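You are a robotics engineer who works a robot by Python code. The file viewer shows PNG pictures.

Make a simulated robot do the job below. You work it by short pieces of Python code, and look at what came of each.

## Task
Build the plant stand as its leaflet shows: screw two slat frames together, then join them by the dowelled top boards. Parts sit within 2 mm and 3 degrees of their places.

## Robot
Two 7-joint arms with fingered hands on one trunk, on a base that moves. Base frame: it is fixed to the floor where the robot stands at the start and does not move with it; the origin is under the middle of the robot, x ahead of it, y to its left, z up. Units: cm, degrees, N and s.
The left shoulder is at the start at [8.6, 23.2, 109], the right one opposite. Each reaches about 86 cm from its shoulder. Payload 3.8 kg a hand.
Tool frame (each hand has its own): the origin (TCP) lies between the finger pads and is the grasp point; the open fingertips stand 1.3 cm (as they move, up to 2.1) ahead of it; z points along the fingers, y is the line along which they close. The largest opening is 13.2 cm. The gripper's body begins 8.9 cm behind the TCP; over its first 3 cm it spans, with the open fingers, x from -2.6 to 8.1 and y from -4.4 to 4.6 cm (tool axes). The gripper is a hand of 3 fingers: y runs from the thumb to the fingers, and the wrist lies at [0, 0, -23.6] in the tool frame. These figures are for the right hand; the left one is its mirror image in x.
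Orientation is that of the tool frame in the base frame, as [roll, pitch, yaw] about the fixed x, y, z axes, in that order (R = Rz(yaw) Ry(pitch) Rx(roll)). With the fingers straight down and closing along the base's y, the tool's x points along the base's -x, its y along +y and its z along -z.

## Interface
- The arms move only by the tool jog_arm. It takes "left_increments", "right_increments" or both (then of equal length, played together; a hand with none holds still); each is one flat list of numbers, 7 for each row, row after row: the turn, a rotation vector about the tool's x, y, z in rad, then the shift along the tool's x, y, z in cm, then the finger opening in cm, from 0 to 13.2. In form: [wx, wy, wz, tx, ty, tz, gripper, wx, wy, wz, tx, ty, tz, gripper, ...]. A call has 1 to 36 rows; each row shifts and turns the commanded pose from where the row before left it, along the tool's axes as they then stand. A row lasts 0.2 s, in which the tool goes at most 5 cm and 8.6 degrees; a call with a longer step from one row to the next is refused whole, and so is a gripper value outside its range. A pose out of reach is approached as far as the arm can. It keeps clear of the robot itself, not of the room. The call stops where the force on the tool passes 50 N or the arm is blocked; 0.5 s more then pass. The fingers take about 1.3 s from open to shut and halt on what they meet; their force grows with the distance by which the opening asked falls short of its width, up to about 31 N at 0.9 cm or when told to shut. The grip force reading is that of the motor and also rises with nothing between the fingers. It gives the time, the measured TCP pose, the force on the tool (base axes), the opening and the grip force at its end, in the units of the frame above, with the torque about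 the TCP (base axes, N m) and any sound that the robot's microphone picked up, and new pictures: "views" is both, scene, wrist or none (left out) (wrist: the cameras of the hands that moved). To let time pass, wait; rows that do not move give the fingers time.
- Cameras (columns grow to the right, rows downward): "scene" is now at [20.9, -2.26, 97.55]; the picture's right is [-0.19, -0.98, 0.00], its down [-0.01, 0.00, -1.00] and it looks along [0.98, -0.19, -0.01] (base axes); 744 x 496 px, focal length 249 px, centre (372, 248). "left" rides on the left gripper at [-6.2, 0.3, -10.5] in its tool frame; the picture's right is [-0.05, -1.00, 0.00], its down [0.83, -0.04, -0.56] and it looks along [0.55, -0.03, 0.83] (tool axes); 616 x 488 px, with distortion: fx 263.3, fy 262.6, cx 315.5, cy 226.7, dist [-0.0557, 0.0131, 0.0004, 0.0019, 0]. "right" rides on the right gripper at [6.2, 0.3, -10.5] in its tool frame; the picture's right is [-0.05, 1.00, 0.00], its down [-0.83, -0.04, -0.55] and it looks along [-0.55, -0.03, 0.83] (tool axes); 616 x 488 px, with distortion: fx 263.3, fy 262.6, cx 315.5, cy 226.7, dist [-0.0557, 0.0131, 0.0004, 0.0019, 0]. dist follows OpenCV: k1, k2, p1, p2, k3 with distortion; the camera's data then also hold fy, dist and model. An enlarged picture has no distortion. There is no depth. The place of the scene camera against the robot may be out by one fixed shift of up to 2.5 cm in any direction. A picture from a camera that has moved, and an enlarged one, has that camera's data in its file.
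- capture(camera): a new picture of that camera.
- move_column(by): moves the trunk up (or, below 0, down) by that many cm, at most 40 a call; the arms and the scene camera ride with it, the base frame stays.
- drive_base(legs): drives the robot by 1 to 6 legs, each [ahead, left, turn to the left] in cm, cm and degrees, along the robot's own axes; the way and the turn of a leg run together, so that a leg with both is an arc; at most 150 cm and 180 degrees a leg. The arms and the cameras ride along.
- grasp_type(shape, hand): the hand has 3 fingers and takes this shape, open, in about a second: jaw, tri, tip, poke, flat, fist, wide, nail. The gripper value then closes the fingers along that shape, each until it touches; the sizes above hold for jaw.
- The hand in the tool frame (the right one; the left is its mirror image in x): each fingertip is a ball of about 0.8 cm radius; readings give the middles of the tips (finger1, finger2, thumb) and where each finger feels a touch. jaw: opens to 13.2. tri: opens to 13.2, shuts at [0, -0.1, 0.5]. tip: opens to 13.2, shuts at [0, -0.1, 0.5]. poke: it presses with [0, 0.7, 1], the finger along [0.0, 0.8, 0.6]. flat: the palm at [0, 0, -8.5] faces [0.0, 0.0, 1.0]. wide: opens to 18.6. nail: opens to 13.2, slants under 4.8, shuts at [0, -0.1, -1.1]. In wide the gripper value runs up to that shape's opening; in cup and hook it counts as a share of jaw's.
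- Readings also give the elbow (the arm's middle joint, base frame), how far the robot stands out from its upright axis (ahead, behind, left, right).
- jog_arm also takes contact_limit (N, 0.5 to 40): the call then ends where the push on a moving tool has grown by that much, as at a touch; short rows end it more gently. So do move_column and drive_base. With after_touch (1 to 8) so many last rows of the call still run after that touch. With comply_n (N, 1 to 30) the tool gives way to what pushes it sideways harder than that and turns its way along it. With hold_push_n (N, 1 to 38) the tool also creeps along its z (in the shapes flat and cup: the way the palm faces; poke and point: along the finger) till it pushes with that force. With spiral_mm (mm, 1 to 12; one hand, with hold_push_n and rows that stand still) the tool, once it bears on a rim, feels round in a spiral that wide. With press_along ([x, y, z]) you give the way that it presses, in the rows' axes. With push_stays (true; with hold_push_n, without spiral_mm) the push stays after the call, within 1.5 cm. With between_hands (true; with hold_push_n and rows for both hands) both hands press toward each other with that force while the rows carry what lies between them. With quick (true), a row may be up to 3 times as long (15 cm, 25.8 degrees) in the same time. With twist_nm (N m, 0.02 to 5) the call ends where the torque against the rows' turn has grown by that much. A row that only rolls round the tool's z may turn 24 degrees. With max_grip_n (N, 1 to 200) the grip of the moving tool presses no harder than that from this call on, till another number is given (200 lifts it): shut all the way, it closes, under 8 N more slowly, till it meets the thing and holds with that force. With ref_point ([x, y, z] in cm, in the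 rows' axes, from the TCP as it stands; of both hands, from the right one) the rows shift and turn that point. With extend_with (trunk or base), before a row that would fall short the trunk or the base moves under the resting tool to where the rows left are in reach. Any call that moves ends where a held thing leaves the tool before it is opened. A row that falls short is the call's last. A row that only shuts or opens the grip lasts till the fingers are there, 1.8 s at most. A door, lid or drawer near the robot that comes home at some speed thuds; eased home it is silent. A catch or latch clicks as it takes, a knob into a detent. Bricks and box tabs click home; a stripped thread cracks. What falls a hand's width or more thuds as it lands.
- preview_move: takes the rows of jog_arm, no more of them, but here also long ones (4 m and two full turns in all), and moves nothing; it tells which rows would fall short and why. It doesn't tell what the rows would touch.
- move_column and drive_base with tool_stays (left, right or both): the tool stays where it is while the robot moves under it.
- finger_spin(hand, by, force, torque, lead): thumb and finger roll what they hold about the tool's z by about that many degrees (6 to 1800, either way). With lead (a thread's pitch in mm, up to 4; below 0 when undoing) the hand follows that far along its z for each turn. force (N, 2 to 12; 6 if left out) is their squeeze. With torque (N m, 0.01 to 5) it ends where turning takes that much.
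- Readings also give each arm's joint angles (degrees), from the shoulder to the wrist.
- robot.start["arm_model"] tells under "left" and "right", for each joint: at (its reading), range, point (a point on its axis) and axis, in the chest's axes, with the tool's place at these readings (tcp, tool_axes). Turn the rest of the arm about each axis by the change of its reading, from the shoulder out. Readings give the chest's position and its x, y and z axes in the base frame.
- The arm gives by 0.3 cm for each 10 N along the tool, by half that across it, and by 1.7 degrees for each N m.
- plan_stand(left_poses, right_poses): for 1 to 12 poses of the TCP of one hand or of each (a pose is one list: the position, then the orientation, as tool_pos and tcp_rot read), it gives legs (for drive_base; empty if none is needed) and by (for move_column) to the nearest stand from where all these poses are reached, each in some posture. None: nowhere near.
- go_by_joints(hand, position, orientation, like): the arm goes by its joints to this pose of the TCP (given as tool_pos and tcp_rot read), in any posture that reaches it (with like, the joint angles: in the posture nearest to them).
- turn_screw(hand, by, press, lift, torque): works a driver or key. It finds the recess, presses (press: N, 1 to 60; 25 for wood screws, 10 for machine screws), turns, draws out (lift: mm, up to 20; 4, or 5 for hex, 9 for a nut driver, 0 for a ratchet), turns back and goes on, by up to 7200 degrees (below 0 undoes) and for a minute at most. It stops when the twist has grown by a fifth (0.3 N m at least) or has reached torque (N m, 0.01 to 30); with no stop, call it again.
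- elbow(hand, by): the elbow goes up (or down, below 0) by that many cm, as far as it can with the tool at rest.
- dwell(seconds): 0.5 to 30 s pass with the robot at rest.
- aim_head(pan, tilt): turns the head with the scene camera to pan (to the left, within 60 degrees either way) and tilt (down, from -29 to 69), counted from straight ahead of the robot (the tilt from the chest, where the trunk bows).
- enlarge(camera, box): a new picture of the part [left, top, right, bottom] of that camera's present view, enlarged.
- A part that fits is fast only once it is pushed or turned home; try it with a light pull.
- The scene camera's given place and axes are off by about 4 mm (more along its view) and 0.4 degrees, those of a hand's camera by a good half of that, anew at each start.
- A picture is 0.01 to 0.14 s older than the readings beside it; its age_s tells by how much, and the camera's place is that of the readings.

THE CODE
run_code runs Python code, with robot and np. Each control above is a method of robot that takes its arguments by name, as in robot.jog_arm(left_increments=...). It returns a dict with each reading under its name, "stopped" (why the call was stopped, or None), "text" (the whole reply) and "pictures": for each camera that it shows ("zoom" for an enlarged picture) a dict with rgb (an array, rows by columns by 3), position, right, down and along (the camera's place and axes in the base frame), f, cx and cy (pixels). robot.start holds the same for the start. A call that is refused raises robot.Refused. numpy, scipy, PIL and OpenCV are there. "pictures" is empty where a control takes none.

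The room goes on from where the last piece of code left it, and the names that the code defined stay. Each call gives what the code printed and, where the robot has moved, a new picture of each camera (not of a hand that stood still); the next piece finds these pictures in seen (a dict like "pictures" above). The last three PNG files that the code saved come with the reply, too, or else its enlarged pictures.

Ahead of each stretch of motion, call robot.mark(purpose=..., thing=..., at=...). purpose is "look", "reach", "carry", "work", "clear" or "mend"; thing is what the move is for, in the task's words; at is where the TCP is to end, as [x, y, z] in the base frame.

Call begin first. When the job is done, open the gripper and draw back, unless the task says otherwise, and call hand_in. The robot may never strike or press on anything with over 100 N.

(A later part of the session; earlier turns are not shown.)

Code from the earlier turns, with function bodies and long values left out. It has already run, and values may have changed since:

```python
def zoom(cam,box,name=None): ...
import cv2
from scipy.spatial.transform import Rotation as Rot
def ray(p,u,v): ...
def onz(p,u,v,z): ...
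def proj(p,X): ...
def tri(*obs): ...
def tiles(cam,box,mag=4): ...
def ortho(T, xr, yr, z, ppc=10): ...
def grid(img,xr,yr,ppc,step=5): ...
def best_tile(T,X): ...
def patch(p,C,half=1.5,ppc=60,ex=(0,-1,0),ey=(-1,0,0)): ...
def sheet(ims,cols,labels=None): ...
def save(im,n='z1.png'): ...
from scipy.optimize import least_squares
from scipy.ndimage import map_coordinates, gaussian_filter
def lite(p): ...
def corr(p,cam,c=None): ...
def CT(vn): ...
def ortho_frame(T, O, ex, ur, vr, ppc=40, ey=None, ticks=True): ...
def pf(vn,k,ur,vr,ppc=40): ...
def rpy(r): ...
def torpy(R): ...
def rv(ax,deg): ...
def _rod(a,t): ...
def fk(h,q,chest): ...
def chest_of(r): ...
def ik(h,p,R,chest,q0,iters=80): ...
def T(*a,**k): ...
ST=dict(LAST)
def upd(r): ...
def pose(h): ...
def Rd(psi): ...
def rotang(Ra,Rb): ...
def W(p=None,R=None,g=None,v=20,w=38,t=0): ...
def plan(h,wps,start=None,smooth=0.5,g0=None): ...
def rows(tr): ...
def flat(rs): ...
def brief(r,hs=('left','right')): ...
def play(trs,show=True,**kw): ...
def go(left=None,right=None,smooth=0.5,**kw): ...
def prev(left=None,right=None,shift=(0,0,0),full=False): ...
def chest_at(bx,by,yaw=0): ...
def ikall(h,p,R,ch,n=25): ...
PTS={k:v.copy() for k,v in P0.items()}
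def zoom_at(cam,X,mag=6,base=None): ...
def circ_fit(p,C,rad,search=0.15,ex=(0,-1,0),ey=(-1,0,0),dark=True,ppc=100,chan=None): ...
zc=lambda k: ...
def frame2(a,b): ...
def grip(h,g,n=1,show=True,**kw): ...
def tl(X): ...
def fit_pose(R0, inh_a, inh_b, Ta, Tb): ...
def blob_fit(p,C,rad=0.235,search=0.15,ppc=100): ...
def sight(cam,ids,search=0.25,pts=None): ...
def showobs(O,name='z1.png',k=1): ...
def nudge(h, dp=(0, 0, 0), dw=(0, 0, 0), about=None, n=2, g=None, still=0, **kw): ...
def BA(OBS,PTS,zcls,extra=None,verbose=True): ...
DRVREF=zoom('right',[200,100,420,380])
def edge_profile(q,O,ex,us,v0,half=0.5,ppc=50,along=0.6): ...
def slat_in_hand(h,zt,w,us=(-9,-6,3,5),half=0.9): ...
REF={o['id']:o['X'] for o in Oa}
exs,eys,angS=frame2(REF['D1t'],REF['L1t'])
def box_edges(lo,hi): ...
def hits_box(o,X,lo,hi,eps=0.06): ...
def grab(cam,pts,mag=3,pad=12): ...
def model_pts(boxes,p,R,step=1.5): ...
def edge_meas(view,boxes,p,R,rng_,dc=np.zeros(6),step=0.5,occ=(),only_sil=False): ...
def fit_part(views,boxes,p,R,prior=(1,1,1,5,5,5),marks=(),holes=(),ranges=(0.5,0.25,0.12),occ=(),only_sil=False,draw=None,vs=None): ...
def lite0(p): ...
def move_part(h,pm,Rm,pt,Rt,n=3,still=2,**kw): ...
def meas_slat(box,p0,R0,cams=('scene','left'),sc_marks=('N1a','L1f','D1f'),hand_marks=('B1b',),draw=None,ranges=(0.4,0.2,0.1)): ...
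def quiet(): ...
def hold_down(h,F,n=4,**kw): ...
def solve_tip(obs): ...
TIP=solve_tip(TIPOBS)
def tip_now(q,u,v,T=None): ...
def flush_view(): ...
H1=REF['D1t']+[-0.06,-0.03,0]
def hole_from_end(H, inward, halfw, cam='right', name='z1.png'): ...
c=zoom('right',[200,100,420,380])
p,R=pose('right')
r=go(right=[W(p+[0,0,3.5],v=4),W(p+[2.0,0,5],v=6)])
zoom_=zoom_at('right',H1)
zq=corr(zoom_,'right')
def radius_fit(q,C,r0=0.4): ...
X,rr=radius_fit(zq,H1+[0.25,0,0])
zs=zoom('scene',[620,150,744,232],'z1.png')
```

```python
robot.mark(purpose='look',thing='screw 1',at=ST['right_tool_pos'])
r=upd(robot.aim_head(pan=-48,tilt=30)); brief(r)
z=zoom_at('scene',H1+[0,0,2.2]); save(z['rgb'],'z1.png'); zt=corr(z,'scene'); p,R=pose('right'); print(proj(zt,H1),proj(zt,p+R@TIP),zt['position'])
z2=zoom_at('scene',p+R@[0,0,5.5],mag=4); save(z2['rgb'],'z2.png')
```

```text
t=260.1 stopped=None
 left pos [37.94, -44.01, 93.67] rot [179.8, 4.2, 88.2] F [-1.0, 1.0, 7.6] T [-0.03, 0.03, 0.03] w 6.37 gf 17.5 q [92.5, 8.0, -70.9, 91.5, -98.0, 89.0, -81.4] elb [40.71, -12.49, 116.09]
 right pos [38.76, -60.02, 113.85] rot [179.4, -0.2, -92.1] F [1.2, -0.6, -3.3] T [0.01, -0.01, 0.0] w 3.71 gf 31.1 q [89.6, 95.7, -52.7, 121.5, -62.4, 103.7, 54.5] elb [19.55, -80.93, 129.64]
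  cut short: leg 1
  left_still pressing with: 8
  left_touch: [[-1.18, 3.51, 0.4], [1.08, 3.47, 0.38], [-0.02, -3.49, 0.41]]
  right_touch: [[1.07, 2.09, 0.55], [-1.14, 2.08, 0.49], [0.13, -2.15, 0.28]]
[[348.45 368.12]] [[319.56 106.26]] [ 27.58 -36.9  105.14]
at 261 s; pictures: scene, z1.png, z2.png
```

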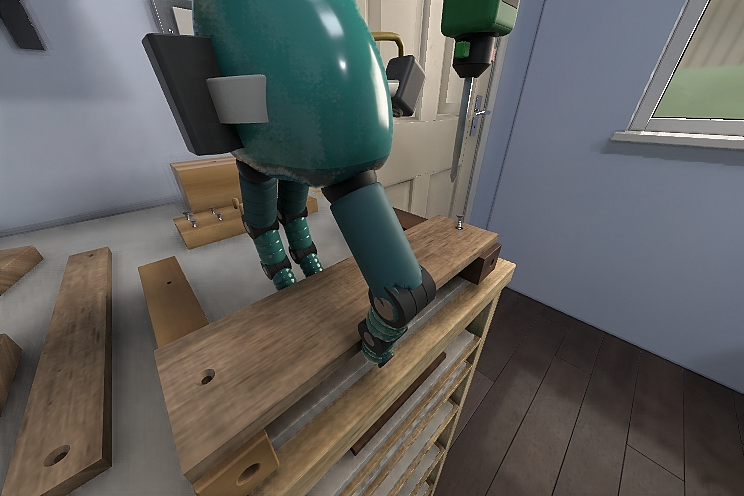

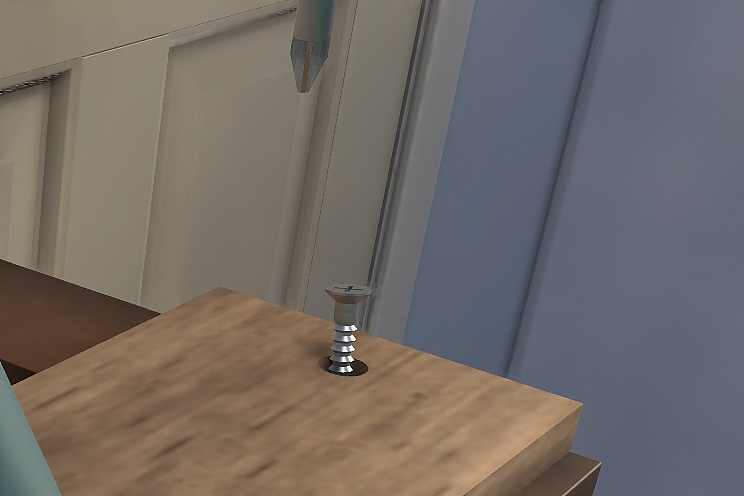

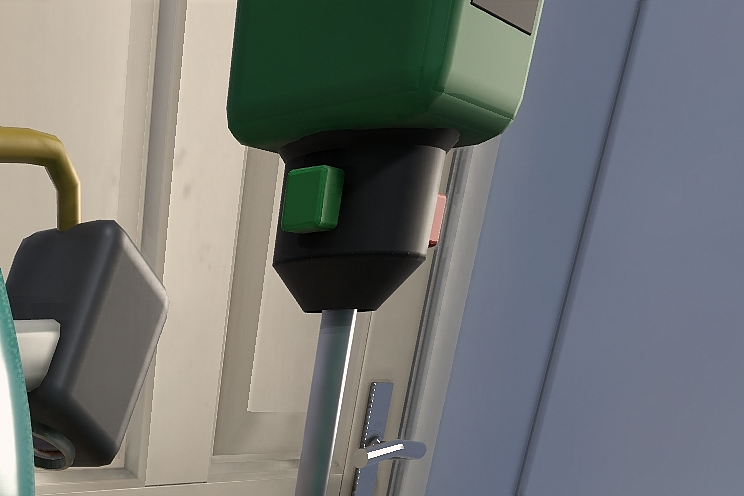

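```python
print(r['head pan, tilt'])
Ob=sight('scene',['L1f','N1a','W2f'],0.3,pts={**PTS,**REF,'W2f':H1}); showobs(Ob,'z2.png')
zq=corr(zoom_at('right',H1),'right'); X,rr=radius_fit(zq,H1+[0.25,0,0]); uv=proj(zq,X)[0]
Hh,e=tri((zq,*uv),(zt,349,290)); print('head',Hh,e,Hh-H1)
Xt,Xp=tip_now(zt,304,93); print('tip seen',Xt,'predicted',Xp,R.T@(Xt-p))
z=zoom_at('scene',H1+[0,0,1.0]); save(cv2.resize(z['rgb'][130:360,260:490],None,fx=3,fy=3,interpolation=cv2.INTER_CUBIC),'z1.png')
```

```text
[-45.8, 30.1]
0 L1f s55 0.08 -0.12 | 1 N1a s55 0.09 -0.06 | 2 W2f s55 0.12 -0.03
head [ 37.73 -60.28  95.2 ] [0.025, 0.025] [ 0.34 -0.26  1.27]
tip seen [ 39.01 -59.99  98.4 ] predicted [ 38.74 -60.07  98.22] [-0.09 -0.42 15.45]
at 261 s; pictures: z2.png, z1.png
```

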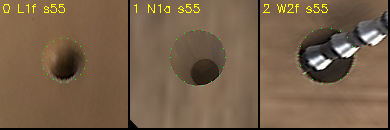

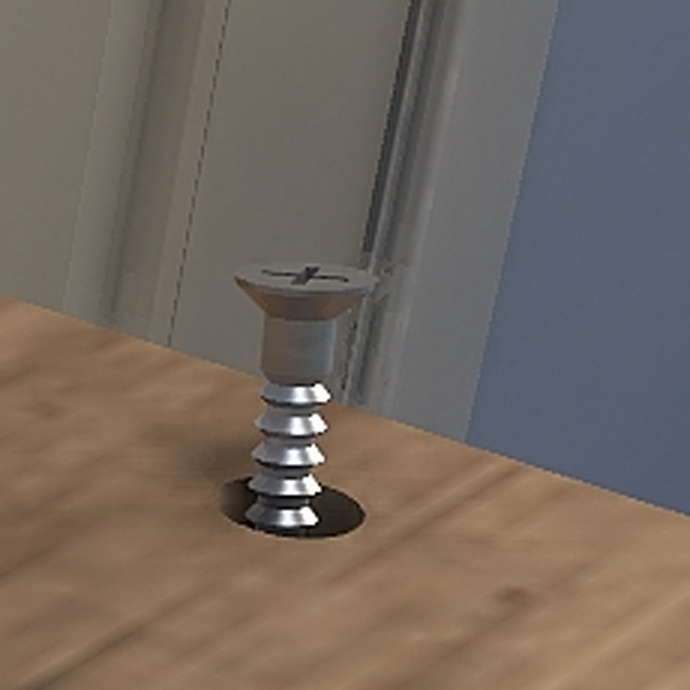

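```python
from scipy.ndimage import distance_transform_edt
def tool_cam(z):
    q=lite0(z); q['position']=np.array([6.2,0.3,-10.5]); A=np.array([[-0.0503,0.9988,0.0006],[-0.8302,-0.0415,-0.5559],[-0.5552,-0.0284,0.8312]])
    q['right'],q['down'],q['along']=A; return corr(q,'right')
def masks(z):
    f=z['rgb'].astype(float); r_,g_,b_=f[...,0],f[...,1],f[...,2]
    gm=(g_>1.35*b_+3)&(g_>1.3*r_+3); rm=(r_>2.2*g_)&(r_>2.2*b_)&(r_>50); out=[]
    for m,seed in((gm,(305,200)),(rm,(308,58))):
        m=cv2.morphologyEx(m.astype(np.uint8),cv2.MORPH_OPEN,np.ones((3,3),np.uint8)); n,lab=cv2.connectedComponents(m)
        ys,xs=np.nonzero(m); i=np.argmin((xs-seed[0])**2+(ys-seed[1])**2); m=(lab==lab[ys[i],xs[i]]).astype(np.uint8)
        c=max(cv2.findContours(m,cv2.RETR_EXTERNAL,cv2.CHAIN_APPROX_NONE)[0],key=len); m=np.zeros_like(m); cv2.fillPoly(m,[c],1); out.append((m,c[:,0,:]))
    g=f.mean(2); w=(np.abs(r_-g_)<25)&(np.abs(b_-g_)<25)&(out[0][0]>0)&(g>60); w[:330]=False; ys,xs=np.nonzero(w)
    return out,np.array([xs.mean(),ys.mean()])
def sdf(m): return distance_transform_edt(1-m)-distance_transform_edt(m)
qT=tool_cam(DRVREF); (gm,rm),cross0=masks(DRVREF)
def onplane(q,u,v,ax,val):
    o,d=ray(q,u,v); return o+d*(val-o[ax])/d[ax]
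DP=[];DK=[]
for u,v in gm[1][::6]:
    if v<88 and 262<u<360: DP.append(onplane(qT,u,v,0,1.8));DK.append(0)
    elif 100<v<270: DP.append(onplane(qT,u,v,0,1.65));DK.append(0)
    elif v>335: DP.append(onplane(qT,u,v,2,-6.1));DK.append(0)
for u,v in rm[1][::2]:
    if v<70: DP.append(onplane(qT,u,v,2,5.4));DK.append(1)
DP=np.array(DP);DK=np.array(DK); CR0=onplane(qT,*cross0,2,-6.2); TIP0=np.array([0,-0.12,15.65]); print(CR0)
S_ref=[sdf(gm[0]),sdf(rm[0])]
def samp(S_,uv): return np.array([map_coordinates(S_[k],[[v],[u]],order=1,mode='nearest')[0] for (u,v),k in zip(uv,DK)])
D0=samp(S_ref,proj(qT,DP))
def driver_pose(tipobs=None,verbose=True):
    z=zoom('right',[200,100,420,380]); (g2,r2_),cr=masks(z); S_=[sdf(g2[0]),sdf(r2_[0])]
    def tf(x,X): return Rot.from_rotvec(np.radians(x[3:])).apply(X-[0,0,.5])+[0,0,.5]+x[:3]
    def res(x):
        uv=proj(qT,tf(x,DP)); e=np.zeros(len(DP))
        for k in(0,1): e[DK==k]=map_coordinates(S_[k],[uv[DK==k,1],uv[DK==k,0]],order=1,mode='nearest')
        r=[(e-D0)/1.5,(proj(qT,tf(x,CR0))[0]-cr)/0.5,x/[.3,.3,1,5,5,5]]
        if tipobs:
            q,u,v=tipobs;p,R=pose('right');o,d=ray(q,u,v);w=p+R@tf(x,TIP0)-o;r.append((w-(w@d)*d)/0.1)
        return np.concatenate(r)
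    s=least_squares(res,np.zeros(6),loss='soft_l1',diff_step=None,x_scale=0.1); x=s.x
    tip=tf(x,TIP0); ax=tip-tf(x,CR0); ax/=np.linalg.norm(ax)
    if verbose: print('driver shift',x,'tip',tip,'axis deg',np.degrees(ax[:2]),'rms',np.sqrt(np.mean(s.fun**2)).round(2))
    return tip,ax
tip,ax=driver_pose(); p,R=pose('right'); print(p+R@tip,tip_now(zt,304,93,tip)); quiet()
```

```text
code89:13: RuntimeWarning: Mean of empty slice.
  return out,np.array([xs.mean(),ys.mean()])
numpy/_core/_methods.py:144: RuntimeWarning: invalid value encountered in scalar divide
  ret = ret.dtype.type(ret / rcount)
[nan nan nan]
Traceback (most recent call last):
  File "code89", line 43, in <module>
    tip,ax=driver_pose(); p,R=pose('right'); print(p+R@tip,tip_now(zt,304,93,tip)); quiet()
           ~~~~~~~~~~~^^
  File "code89", line 39, in driver_pose
    s=least_squares(res,np.zeros(6),loss='soft_l1',diff_step=None,x_scale=0.1); x=s.x
ValueError: Residuals are not finite in the initial point.
at 261 s; pictures: 588_zoom.png
```

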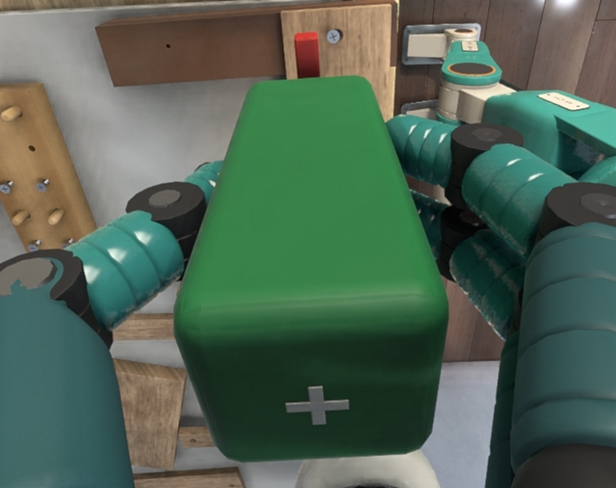

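```python
def masks(z):
    f=cv2.GaussianBlur(z['rgb'].astype(np.float32),(0,0),0.7); r_,g_,b_=f[...,0],f[...,1],f[...,2]
    gm=((g_-b_)>0.22*g_+1)&((g_-r_)>0.25*g_+1); rm=(r_>2.0*g_)&(r_>2.0*b_)&(r_>50); out=[]
    for m,seed in((gm,(305,200)),(rm,(308,58))):
        m=cv2.morphologyEx(m.astype(np.uint8),cv2.MORPH_OPEN,np.ones((3,3),np.uint8)); n,lab=cv2.connectedComponents(m)
        ys,xs=np.nonzero(m); i=np.argmin((xs-seed[0])**2+(ys-seed[1])**2); m=(lab==lab[ys[i],xs[i]]).astype(np.uint8)
        c=max(cv2.findContours(m,cv2.RETR_EXTERNAL,cv2.CHAIN_APPROX_NONE)[0],key=len); m=np.zeros_like(m); cv2.fillPoly(m,[c],1); out.append((m,c[:,0,:]))
    ins=cv2.erode(out[0][0],np.ones((15,15),np.uint8))>0; ins[:340]=False; th=(np.median(r_[ins])+np.percentile(r_[ins],99.5))/2
    ys,xs=np.nonzero(ins&(r_>th))
    return out,np.array([xs.mean(),ys.mean()])
z=zoom('right',[200,100,420,380]); ims=[]
for q in (DRVREF,z):
    f=q['rgb'].astype(int); print(f[200,300],f[400,250],f[395,312],f[58,308],f[180,430])
    (g2,r2_),cr=masks(q); im=q['rgb'].copy(); im[g2[1][:,1],g2[1][:,0]]=(255,255,0); im[r2_[1][:,1],r2_[1][:,0]]=(0,255,255); ims.append(im[:,130:490]); print(cr)
save(np.hstack(ims))
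```

```text
[ 46 108  62] [23 44 32] [102 105 108] [124  39  36] [25 61 58]
[312.01 394.05]
[ 62 145  80] [25 51 34] [ 98 101 102] [124  45  44] [37 64 63]
[316.96 404.77]
at 261 s; pictures: z1.png
```

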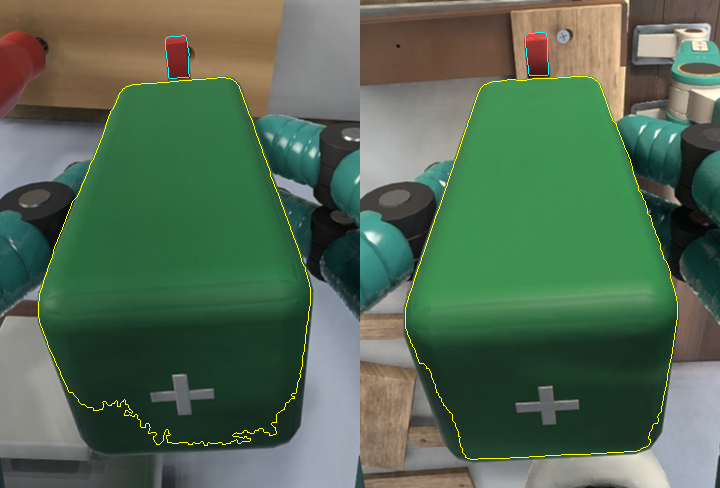

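```python
_m=masks
def masks(z):
    f=cv2.GaussianBlur(z['rgb'].astype(np.float32),(0,0),0.7); r_,g_,b_=f[...,0],f[...,1],f[...,2]
    gm=((g_-b_)>0.2*g_+1)&((g_-r_)>0.25*g_+1); rm=(r_>1.9*g_)&(r_>1.9*b_)&(r_>50); out=[]
    for m,seed in((gm,(305,200)),(rm,(308,58))):
        m=cv2.morphologyEx(m.astype(np.uint8),cv2.MORPH_OPEN,np.ones((3,3),np.uint8)); n,lab=cv2.connectedComponents(m)
        ys,xs=np.nonzero(m); i=np.argmin((xs-seed[0])**2+(ys-seed[1])**2); m=(lab==lab[ys[i],xs[i]]).astype(np.uint8)
        c=max(cv2.findContours(m,cv2.RETR_EXTERNAL,cv2.CHAIN_APPROX_NONE)[0],key=len); m=np.zeros_like(m); cv2.fillPoly(m,[c],1); out.append((m,c[:,0,:]))
    w=r_[355:445,262:366]; th=(np.median(w)+np.percentile(w,99))/2; n,lab,st,cen=cv2.connectedComponentsWithStats((w>th).astype(np.uint8))
    i=1+np.argmin(np.hypot(*(cen[1:]-[52,45]).T)+1000*(st[1:,4]<300))
    return out,cen[i]+[262,355]
(gm,rm),cross0=masks(DRVREF); DP=[];DK=[]
for u,v in gm[1][::5]:
    if v<88 and 258<u<364: DP.append(onplane(qT,u,v,0,1.8));DK.append(0)
    elif 92<v<285: DP.append(onplane(qT,u,v,0,1.65));DK.append(0)
    elif 290<v<335: DP.append(onplane(qT,u,v,2,-5.9));DK.append(0)
for u,v in rm[1][::2]:
    if v<70: DP.append(onplane(qT,u,v,2,5.4));DK.append(1)
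DP=np.array(DP);DK=np.array(DK); CR0=onplane(qT,*cross0,2,-6.2); print(CR0)
S_ref=[sdf(gm[0]),sdf(rm[0])]; D0=samp(S_ref,proj(qT,DP))
tip,ax=driver_pose(); p,R=pose('right'); print(p+R@tip,tip_now(zt,304,93,tip))
tip,ax=driver_pose((zt,304,93)); quiet()
```

```text
[-0.28 -0.02 -6.2 ]
driver shift [-0.02  0.04 -0.06  0.54  1.65  0.46] tip [ 0.41 -0.22 15.58] axis deg [ 2.39 -0.8 ] rms 0.81
[ 38.8  -60.49  98.27] (array([ 39.17, -60.32,  98.31]), array([ 38.8 , -60.49,  98.27]))
driver shift [-0.03  0.04 -0.06  0.55  1.63  0.4 ] tip [ 0.41 -0.22 15.58] axis deg [ 2.37 -0.81] rms 0.88
at 261 s; pictures: q.png
```

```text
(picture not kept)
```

```python
TIP0=np.array([-0.19,-0.33,15.65]); tip,ax=driver_pose()
def head_now(Hguess,zs_px=None):
    zq=corr(zoom_at('right',Hguess),'right'); X,rr=radius_fit(zq,Hguess); return X,rr
Hc,rr=head_now(Hh); print('head by hand cam',Hc,rr)
p,R=pose('right'); Xt=p+R@tip; a=R@ax; print('tip',Xt,'axis',np.degrees(a[:2]))
dw=np.degrees(np.cross(a,[0,0,-1]))
robot.mark(purpose='mend',thing='screw 1',at=[37.5,-60,111])
r=nudge('right',Hc+[0,0,0.5]-Xt,dw,about=Xt,n=5,still=2)
z=zoom_at('scene',H1+[0,0,1.5]); zt=corr(z,'scene'); save(cv2.resize(z['rgb'][130:360,260:490],None,fx=3,fy=3,interpolation=cv2.INTER_CUBIC),'z1.png')
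```

```text
driver shift [-0.02  0.05 -0.06  0.53  1.55  0.22] tip [ 0.2  -0.42 15.59] axis deg [ 1.79 -1.35] rms 0.84
head by hand cam [ 37.71 -60.29  95.2 ] 0.39657024326780355
tip [ 39.01 -60.28  98.26] axis [ 0.68 -2.02]
t=262.7 stopped=None
 right pos [37.83, -60.54, 111.29] rot [178.6, 1.8, -92.1] F [-0.5, -0.2, -2.7] T [-0.05, 0.03, -0.02] w 3.71 gf 31.0 q [85.1, 100.1, -53.5, 124.5, -62.3, 98.1, 51.4] elb [17.31, -81.43, 129.02]
  right joints allow a turn about the tool's z of: [120.0, -220.0]
  left_still pressing with: 8
  left_touch: [[-1.24, 3.52, 0.43], [1.12, 3.52, 0.43], [-0.03, -3.47, 0.35]]
  right_touch: [[1.15, 2.14, 0.62], [-1.22, 2.16, 0.48], [0.01, -2.1, 0.42]]
  right err [ 0.19  0.04 -0.  ] 0.05 deg
at 263 s; pictures: scene, right, z1.png
```

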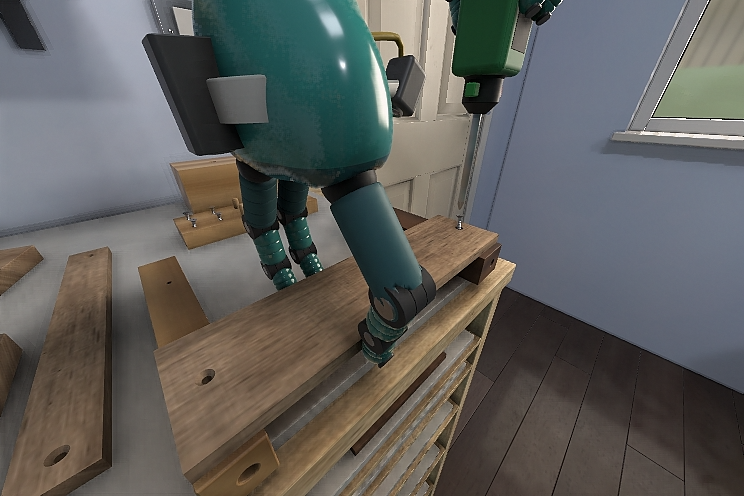

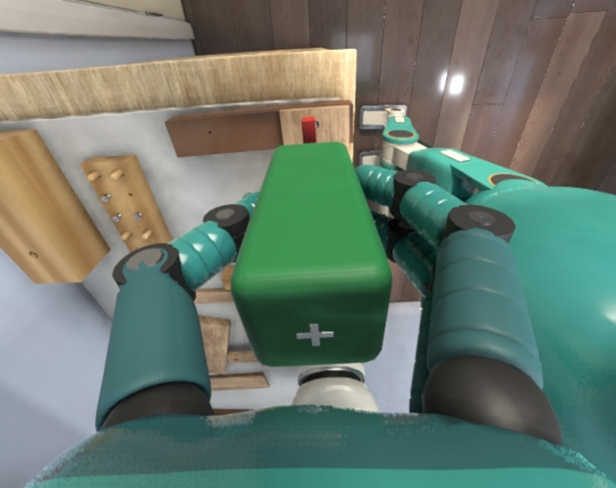

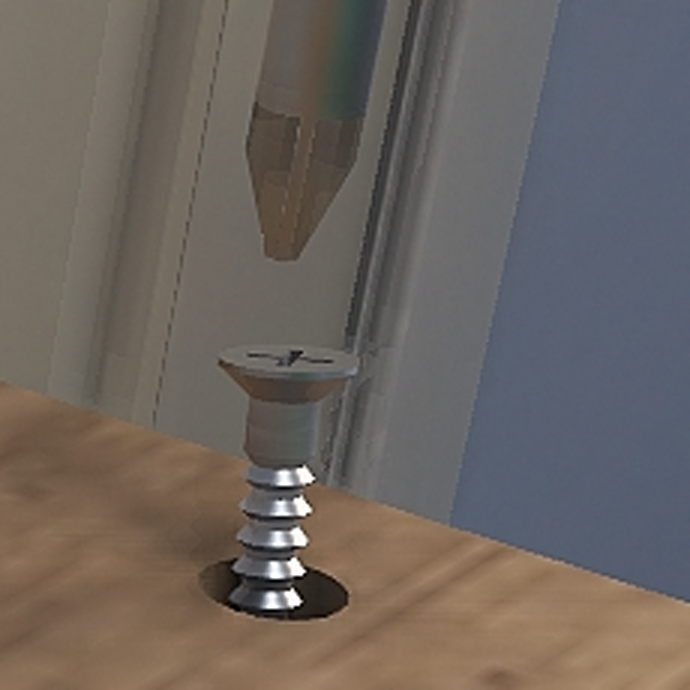

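```python
def peek(X,name='z1.png',half=115,k=3):
    z=zoom_at('scene',X); q=corr(z,'scene'); u,v=proj(q,X)[0]; u0=int(min(max(u-half,0),744-2*half)); v0=int(min(max(v-half,0),496-2*half))
    im=cv2.resize(z['rgb'][v0:v0+2*half,u0:u0+2*half],None,fx=k,fy=k,interpolation=cv2.INTER_CUBIC)
    q=dict(q); q['cx']=(q['cx']-u0+.5)*k-.5; q['cy']=(q['cy']-v0+.5)*k-.5; q['f']*=k; q['rgb']=im
    if name: save(im,name)
    return q
p,R=pose('right')
tr=[(p,R,0),(p+[-0.12,-0.06,-0.15],R,0)]+[(p+[-0.12,-0.06,-0.15-0.12*i],R,0) for i in range(1,9)]
r=play({'right':tr},contact_limit=2.0)
q=peek(H1+[0,0,1.3])
```

```text
t=265.2 stopped=stopped in row 9 (right hand): the force on the tool changed by as much as was asked; the commanded pose now lies on the row's line, as far along as the tool got
 right pos [37.71, -60.51, 110.49] rot [178.4, 1.8, -92.2] F [0.0, 0.5, -2.3] T [0.0, 0.07, -0.01] w 3.71 gf 31.2 q [84.0, 100.3, -53.8, 125.5, -63.0, 96.8, 51.5] elb [16.97, -81.79, 129.15]
  right joints allow a turn about the tool's z of: [120.0, -220.0]
  stopped in row 9 (right hand): the force on the tool changed by as much as was asked; the commanded pose now lies on the row's line, as far along as the tool got
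  left_still pressing with: 8
  left_touch: [[-1.24, 3.45, 0.39], [1.1, 3.52, 0.42], [-0.06, -3.52, 0.33]]
  right_touch: [[1.17, 2.16, 0.47], [-1.21, 2.09, 0.55], [-0.05, -2.05, 0.31]]
  right err [0.   0.09 0.31] 0.22 deg
at 265 s; pictures: scene, right, z1.png
```

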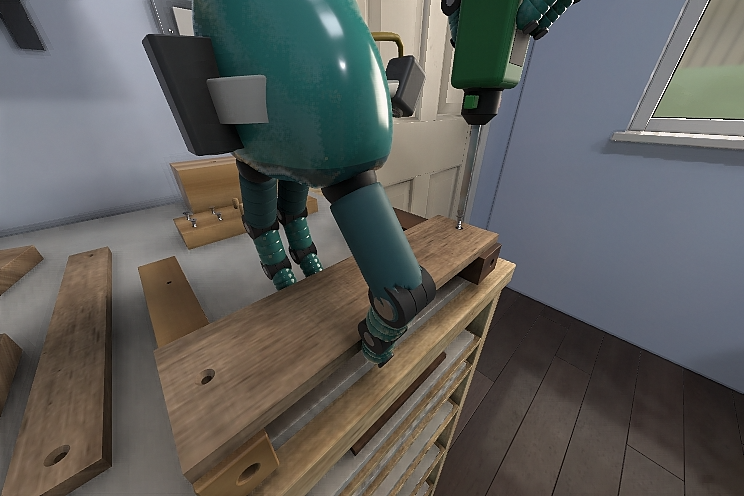

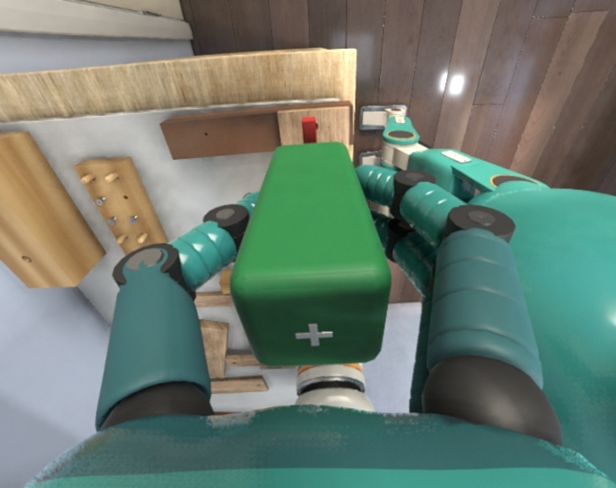

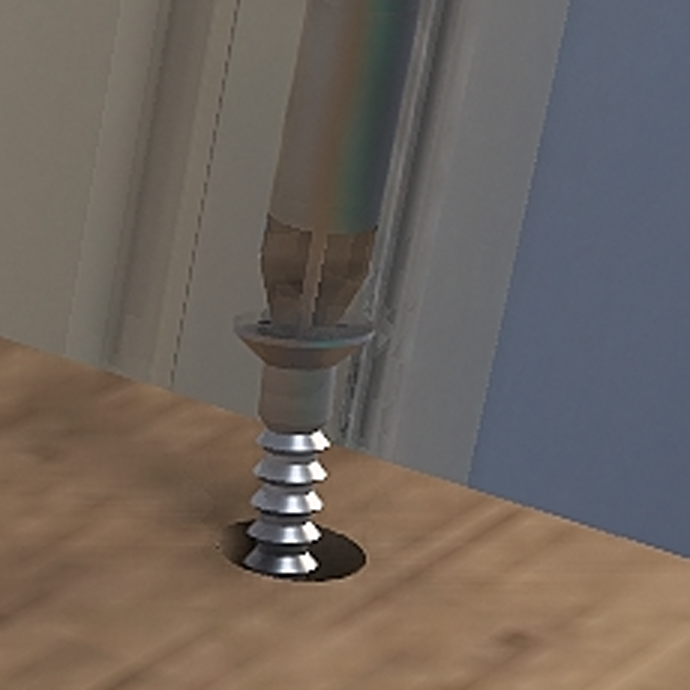

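```python
p,R=pose('right'); d=np.array([-0.28,0.2,0])
r=play({'right':[(p+d*a,R,0) for a in (0,0,0.33,0.66,1,1,1)]},hold_push_n=3,press_along=(R.T@[0,0,-1.]).round(4).tolist())
q=peek(H1+[0,0,1.3])
```

```text
t=266.6 stopped=None
 right pos [37.58, -60.36, 110.42] rot [178.8, 1.7, -92.1] F [1.0, 0.0, 0.5] T [-0.05, -0.08, 0.0] w 3.71 gf 30.6 q [84.0, 100.5, -53.7, 126.1, -62.9, 96.6, 52.0] elb [17.08, -81.67, 129.24]
  right joints allow a turn about the tool's z of: [120.0, -220.0]
  left_still pressing with: 8
  left_touch: [[-1.2, 3.46, 0.42], [1.09, 3.46, 0.32], [-0.01, -3.5, 0.37]]
  right_touch: [[1.13, 2.1, 0.5], [-1.19, 2.03, 0.52], [-0.06, -2.15, 0.37]]
  right err [ 0.15 -0.05 -0.07] 0.42 deg
at 267 s; pictures: scene, z1.png
```

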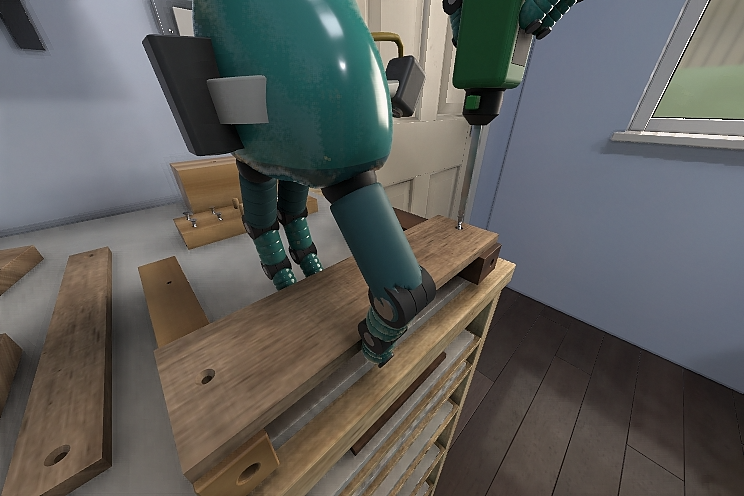

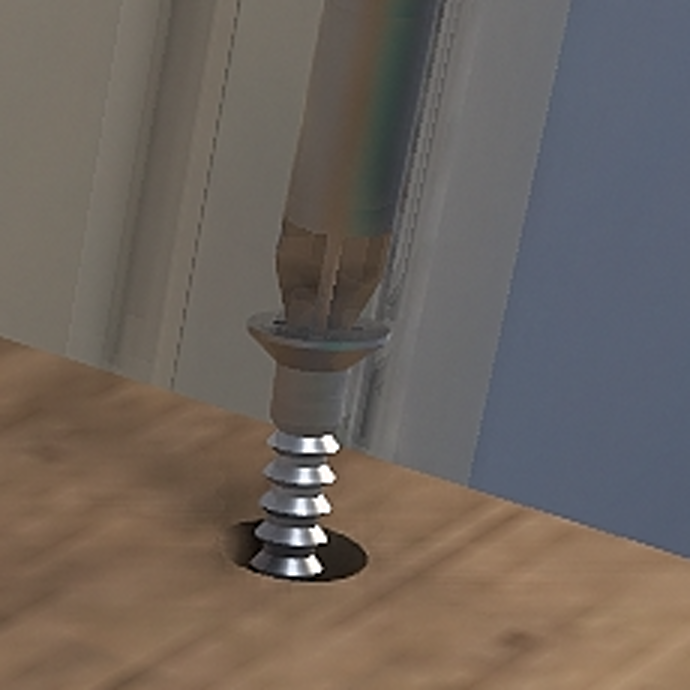

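```python
Hs=H1+np.array([0.12,-0.03,0])   # hole as the scene camera sees it
print('hole px',proj(q,Hs),'upright head px',proj(q,Hs+[0,0,1.27]),'px/cm',np.linalg.norm(proj(q,Hs+[0.89,0.45,1.27])-proj(q,Hs+[0,0,1.27])))
X=onz(q,319,328,95.2); print('head on z',X-Hs)
tip,ax=driver_pose(); p,R=pose('right'); print(p+R@tip,np.degrees(R@ax)[:2])
zr=corr(zoom_at('right',H1),'right'); save(ortho_frame([zr],H1,exs,(-2.5,2.5),(-4.2,4.2),70),'z2.png')
```

```text
hole px [[291.16 549.85]] upright head px [[330.61 346.22]] px/cm 184.08976866709202
head on z [ 0.17 -0.2   1.27]
driver shift [-0.03  0.05 -0.08  0.74  2.27  0.25] tip [ 0.39 -0.48 15.56] axis deg [ 2.51 -1.56] rms 0.83
[ 37.74 -60.29  94.85] [ 0.33 -0.82]
at 267 s; pictures: z2.png
```

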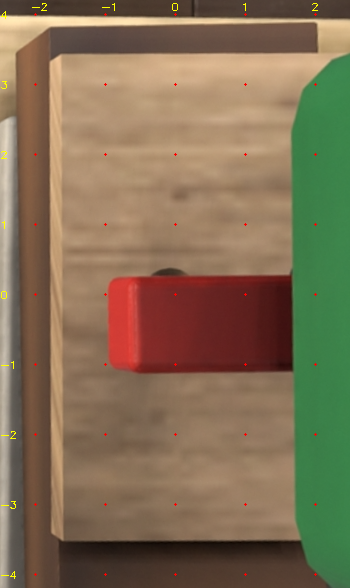

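```python
p,R=pose('right'); d=np.array([-0.2,0.32,0])
r=play({'right':[(p+d*a,R,0) for a in (0,0,0.33,0.66,1,1,1)]},hold_push_n=1.5,press_along=(R.T@[0,0,-1.]).round(4).tolist())
q=peek(H1+[0,0,1.3]); tip,ax=driver_pose(); p,R=pose('right'); print(p+R@tip,np.degrees(R@ax)[:2]); print('upright head px',proj(q,Hs+[0,0,1.27]))
```

```text
t=268.4 stopped=None
 right pos [37.27, -60.02, 110.55] rot [178.7, 1.7, -92.0] F [0.1, 0.2, -1.9] T [-0.05, -0.03, -0.01] w 3.71 gf 30.9 q [84.2, 100.3, -53.5, 126.7, -62.7, 96.6, 52.7] elb [17.25, -81.64, 129.2]
  right joints allow a turn about the tool's z of: [120.0, -230.0]
  left_still pressing with: 8
  left_touch: [[-1.28, 3.46, 0.39], [1.03, 3.44, 0.37], [-0.03, -3.52, 0.39]]
  right_touch: [[1.07, 2.12, 0.51], [-1.17, 2.14, 0.52], [-0.04, -2.07, 0.27]]
  right err [-0.11  0.02  0.13] 0.14 deg
driver shift [-0.03  0.05 -0.07  0.74  2.55  0.28] tip [ 0.46 -0.48 15.57] axis deg [ 2.8  -1.56] rms 0.87
[ 37.39 -60.02  94.97] [ 0.22 -1.11]
upright head px [[328.35 343.62]]
at 268 s; pictures: scene, z1.png
```

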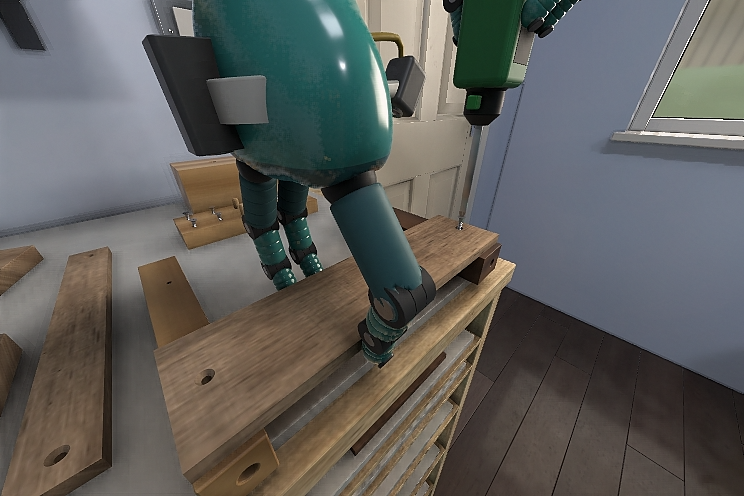

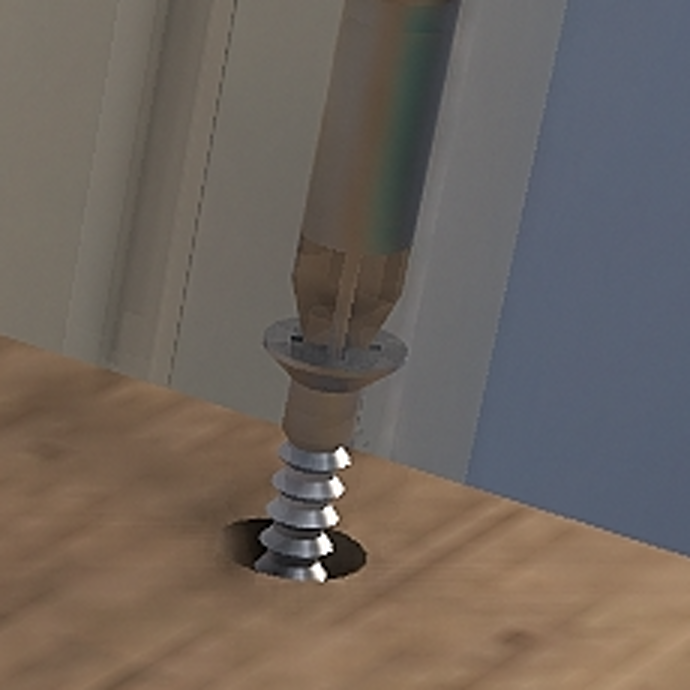

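```python
robot.mark(purpose='work',thing='screw 1',at=[37.3,-60,109.3])
p,R=pose('right')
r=play({'right':[(p,R,0)]*7},hold_push_n=13,press_along=(R.T@[0,0,-1.]).round(4).tolist())
q=peek(H1+[0,0,1.3]); tip,ax=driver_pose(); p,R=pose('right'); print(p+R@tip,np.degrees(R@ax)[:2])
```

```text
t=269.8 stopped=None
 right pos [37.28, -59.98, 110.3] rot [178.9, 1.6, -91.9] F [0.8, 0.2, 8.4] T [-0.05, 0.01, 0.04] w 3.71 gf 31.1 q [83.9, 100.4, -53.5, 126.9, -63.0, 96.2, 52.5] elb [16.84, -81.52, 129.03]
  right joints allow a turn about the tool's z of: [120.0, -230.0]
  left_still pressing with: 8
  left_touch: [[-1.2, 3.47, 0.35], [1.08, 3.51, 0.4], [0.04, -3.6, 0.32]]
  right_touch: [[1.11, 2.14, 0.47], [-1.29, 2.05, 0.52], [0.02, -2.1, 0.29]]
  right err [ 0.01  0.04 -0.25] 0.24 deg
driver shift [-0.03  0.05 -0.12  0.67  2.91  0.02] tip [ 0.54 -0.46 15.51] axis deg [ 3.15 -1.49] rms 0.84
[ 37.44 -60.1   94.77] [ 0.34 -1.56]
at 270 s; pictures: scene, z1.png
```

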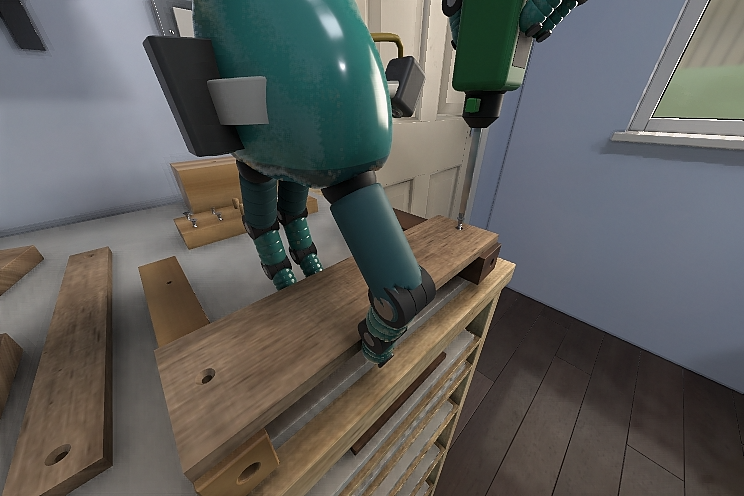

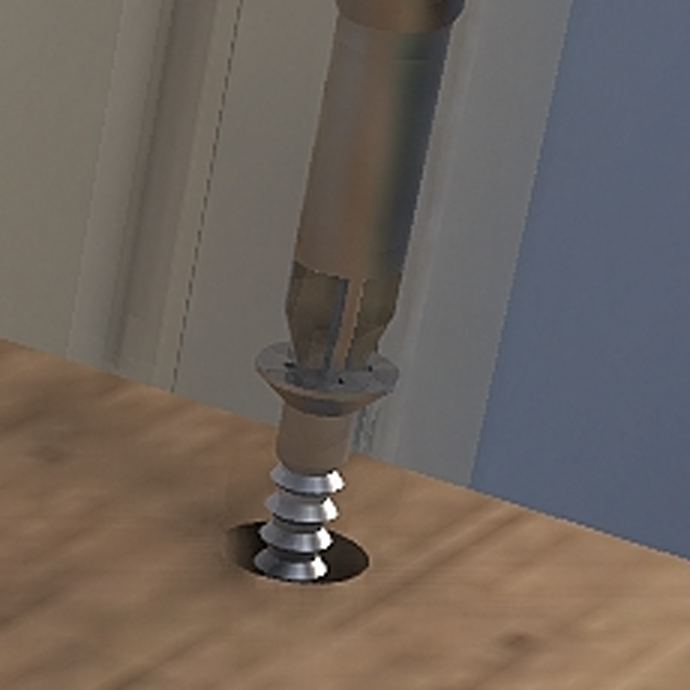

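```python
p,R=pose('right')
r=play({'right':[(p,R,0)]*7},hold_push_n=17,press_along=(R.T@[0,0,-1.]).round(4).tolist()); brief(r,('left',))
q=peek(H1+[0,0,1.3]); tip,ax=driver_pose(); p,R=pose('right'); print(p+R@tip,np.degrees(R@ax)[:2])
```

```text
t=275.4 stopped=None
 right pos [37.36, -59.96, 109.9] rot [179.1, 1.8, -91.8] F [0.0, -0.3, 12.2] T [-0.01, -0.03, 0.22] w 3.71 gf 31.2 q [83.4, 100.6, -53.6, 127.4, -63.3, 95.4, 52.4] elb [16.77, -81.85, 129.0]
  right joints allow a turn about the tool's z of: [120.0, -230.0]
  left_still pressing with: 8
  left_touch: [[-1.2, 3.54, 0.39], [1.06, 3.51, 0.44], [0.01, -3.5, 0.39]]
  right_touch: [[1.13, 2.02, 0.5], [-1.12, 2.09, 0.51], [0.0, -2.15, 0.28]]
  right err [ 0.08  0.02 -0.4 ] 0.30 deg
t=275.4 stopped=None
 left pos [37.92, -44.0, 93.64] rot [179.8, 4.3, 88.2] F [1.4, -0.2, 7.4] T [-0.04, 0.04, 0.0] w 6.38 gf 17.7 q [92.4, 8.0, -70.9, 91.5, -98.1, 88.9, -81.4] elb [40.71, -12.49, 116.09]
  right joints allow a turn about the tool's z of: [120.0, -230.0]
  left_still pressing with: 8
  left_touch: [[-1.2, 3.54, 0.39], [1.06, 3.51, 0.44], [0.01, -3.5, 0.39]]
  right_touch: [[1.13, 2.02, 0.5], [-1.12, 2.09, 0.51], [0.0, -2.15, 0.28]]
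driver shift [-0.03  0.04 -0.18  0.5   3.08 -0.27] tip [ 0.6  -0.42 15.46] axis deg [ 3.31 -1.33] rms 0.81
[ 37.53 -60.08  94.43] [ 0.38 -1.53]
at 276 s; pictures: scene, right, z1.png
```

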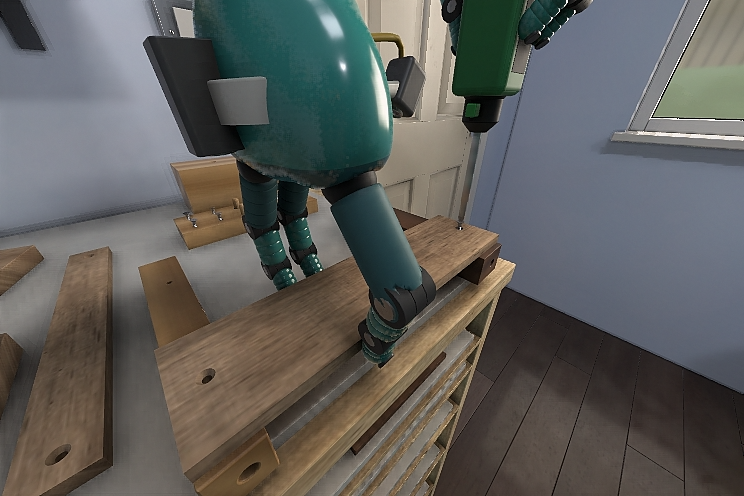

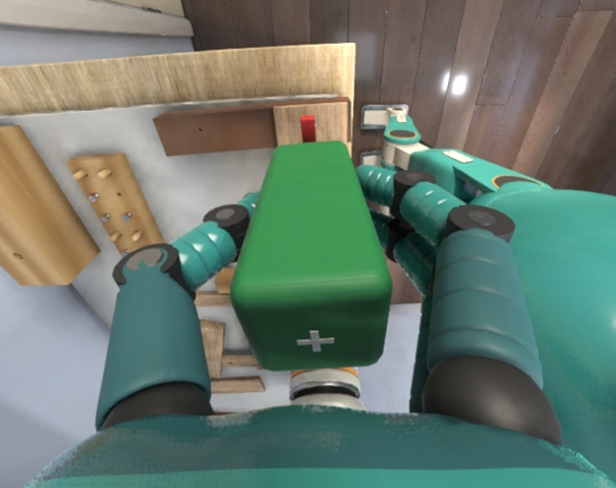

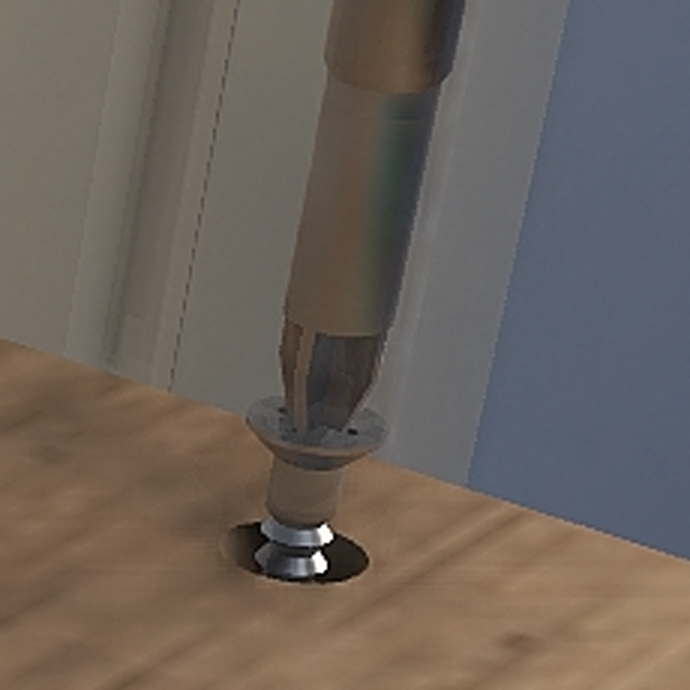

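```python
r=upd(robot.turn_screw(hand='right',by=7200,press=22,lift=4)); brief(r)
q=peek(H1+[0,0,0.8]); tip,ax=driver_pose(); p,R=pose('right'); print(p+R@tip,np.degrees(R@ax)[:2])
```

```text
t=308.2 stopped=the driver has come to a stand: the screw is home, or wants a harder push
 left pos [38.08, -43.87, 92.69] rot [179.8, 4.2, 88.2] F [1.0, 0.8, -0.4] T [0.0, 0.09, 0.0] w 4.72 gf 17.9 q [91.7, 8.0, -71.7, 91.4, -98.8, 88.3, -81.5] elb [40.4, -12.41, 115.56]
 right pos [37.84, -60.7, 109.27] rot [177.8, 3.5, -90.7] F [-0.4, -0.2, 1.5] T [-0.06, 0.06, 0.03] w 3.80 gf 31.0 q [80.4, 101.1, -53.0, 125.3, -63.0, 94.4, 48.1] elb [16.48, -81.96, 128.66]
  turned: 0.0
  stopped: the driver has come to a stand: the screw is home, or wants a harder push
  left_still pressing with: 8
  left_touch: [[-1.14, 3.84, -1.44], [1.2, 3.99, -1.56], [-0.05, -2.98, -0.88]]
  right_touch: [[1.04, 2.09, 0.51], [-1.23, 2.22, 0.61], [-0.01, -2.13, 0.33]]
driver shift [ 0.06  0.09 -0.42 -2.11  3.11 -2.95] tip [ 0.69  0.31 15.22] axis deg [3.35 1.19] rms 0.88
[ 36.95 -60.45  94.06] [-3.39  0.18]
at 309 s; pictures: scene, right, left, z1.png
```

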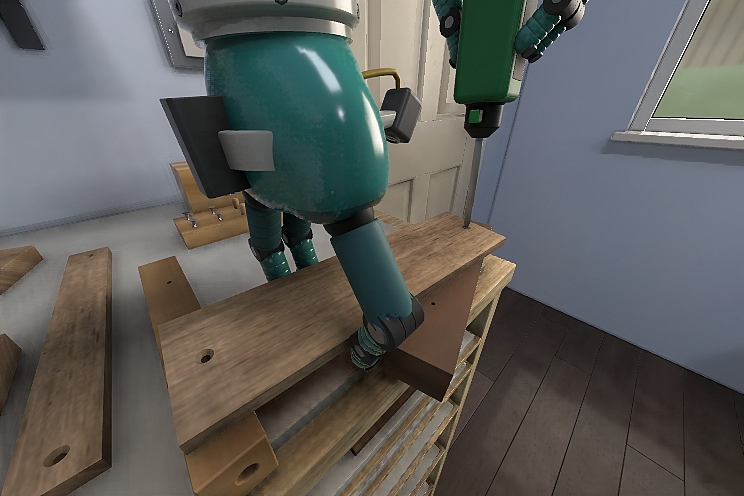

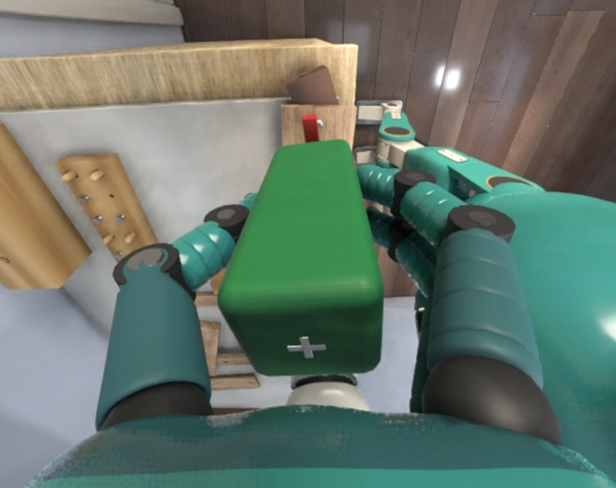

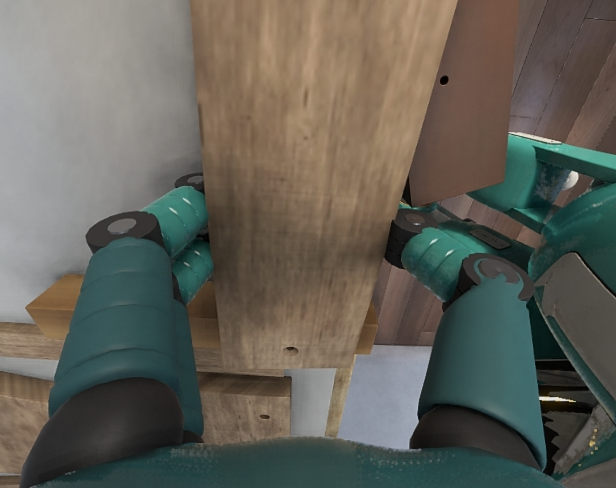

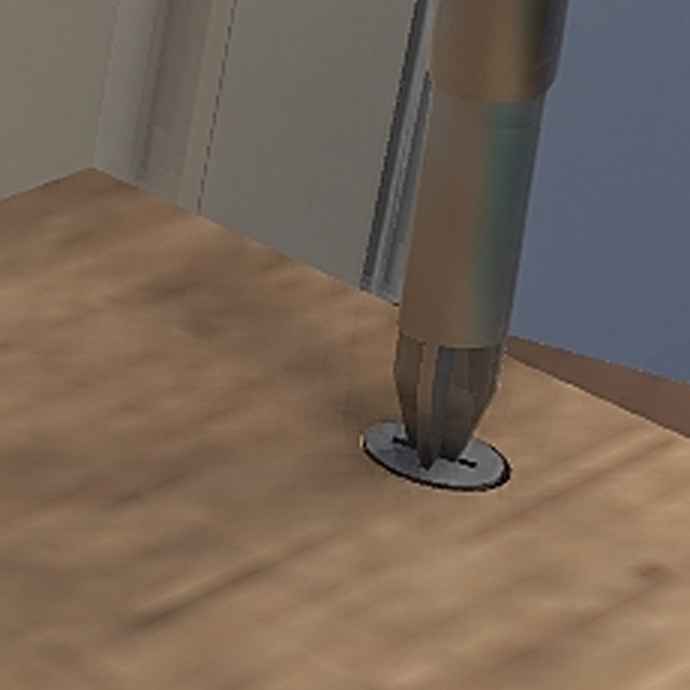

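```python
print(ST['left_fingertips'])
a=zoom('scene',[300,170,540,420],'z1.png'); b=zoom('right',[240,40,400,160],'z2.png'); c=zoom('left',[360,0,616,280],'z3.png')
```

```text
[[-1.29, 2.87, 0.45], [1.21, 2.97, 0.37], [0.02, -3.2, 0.33]]
at 309 s; pictures: z1.png, z2.png, z3.png
```

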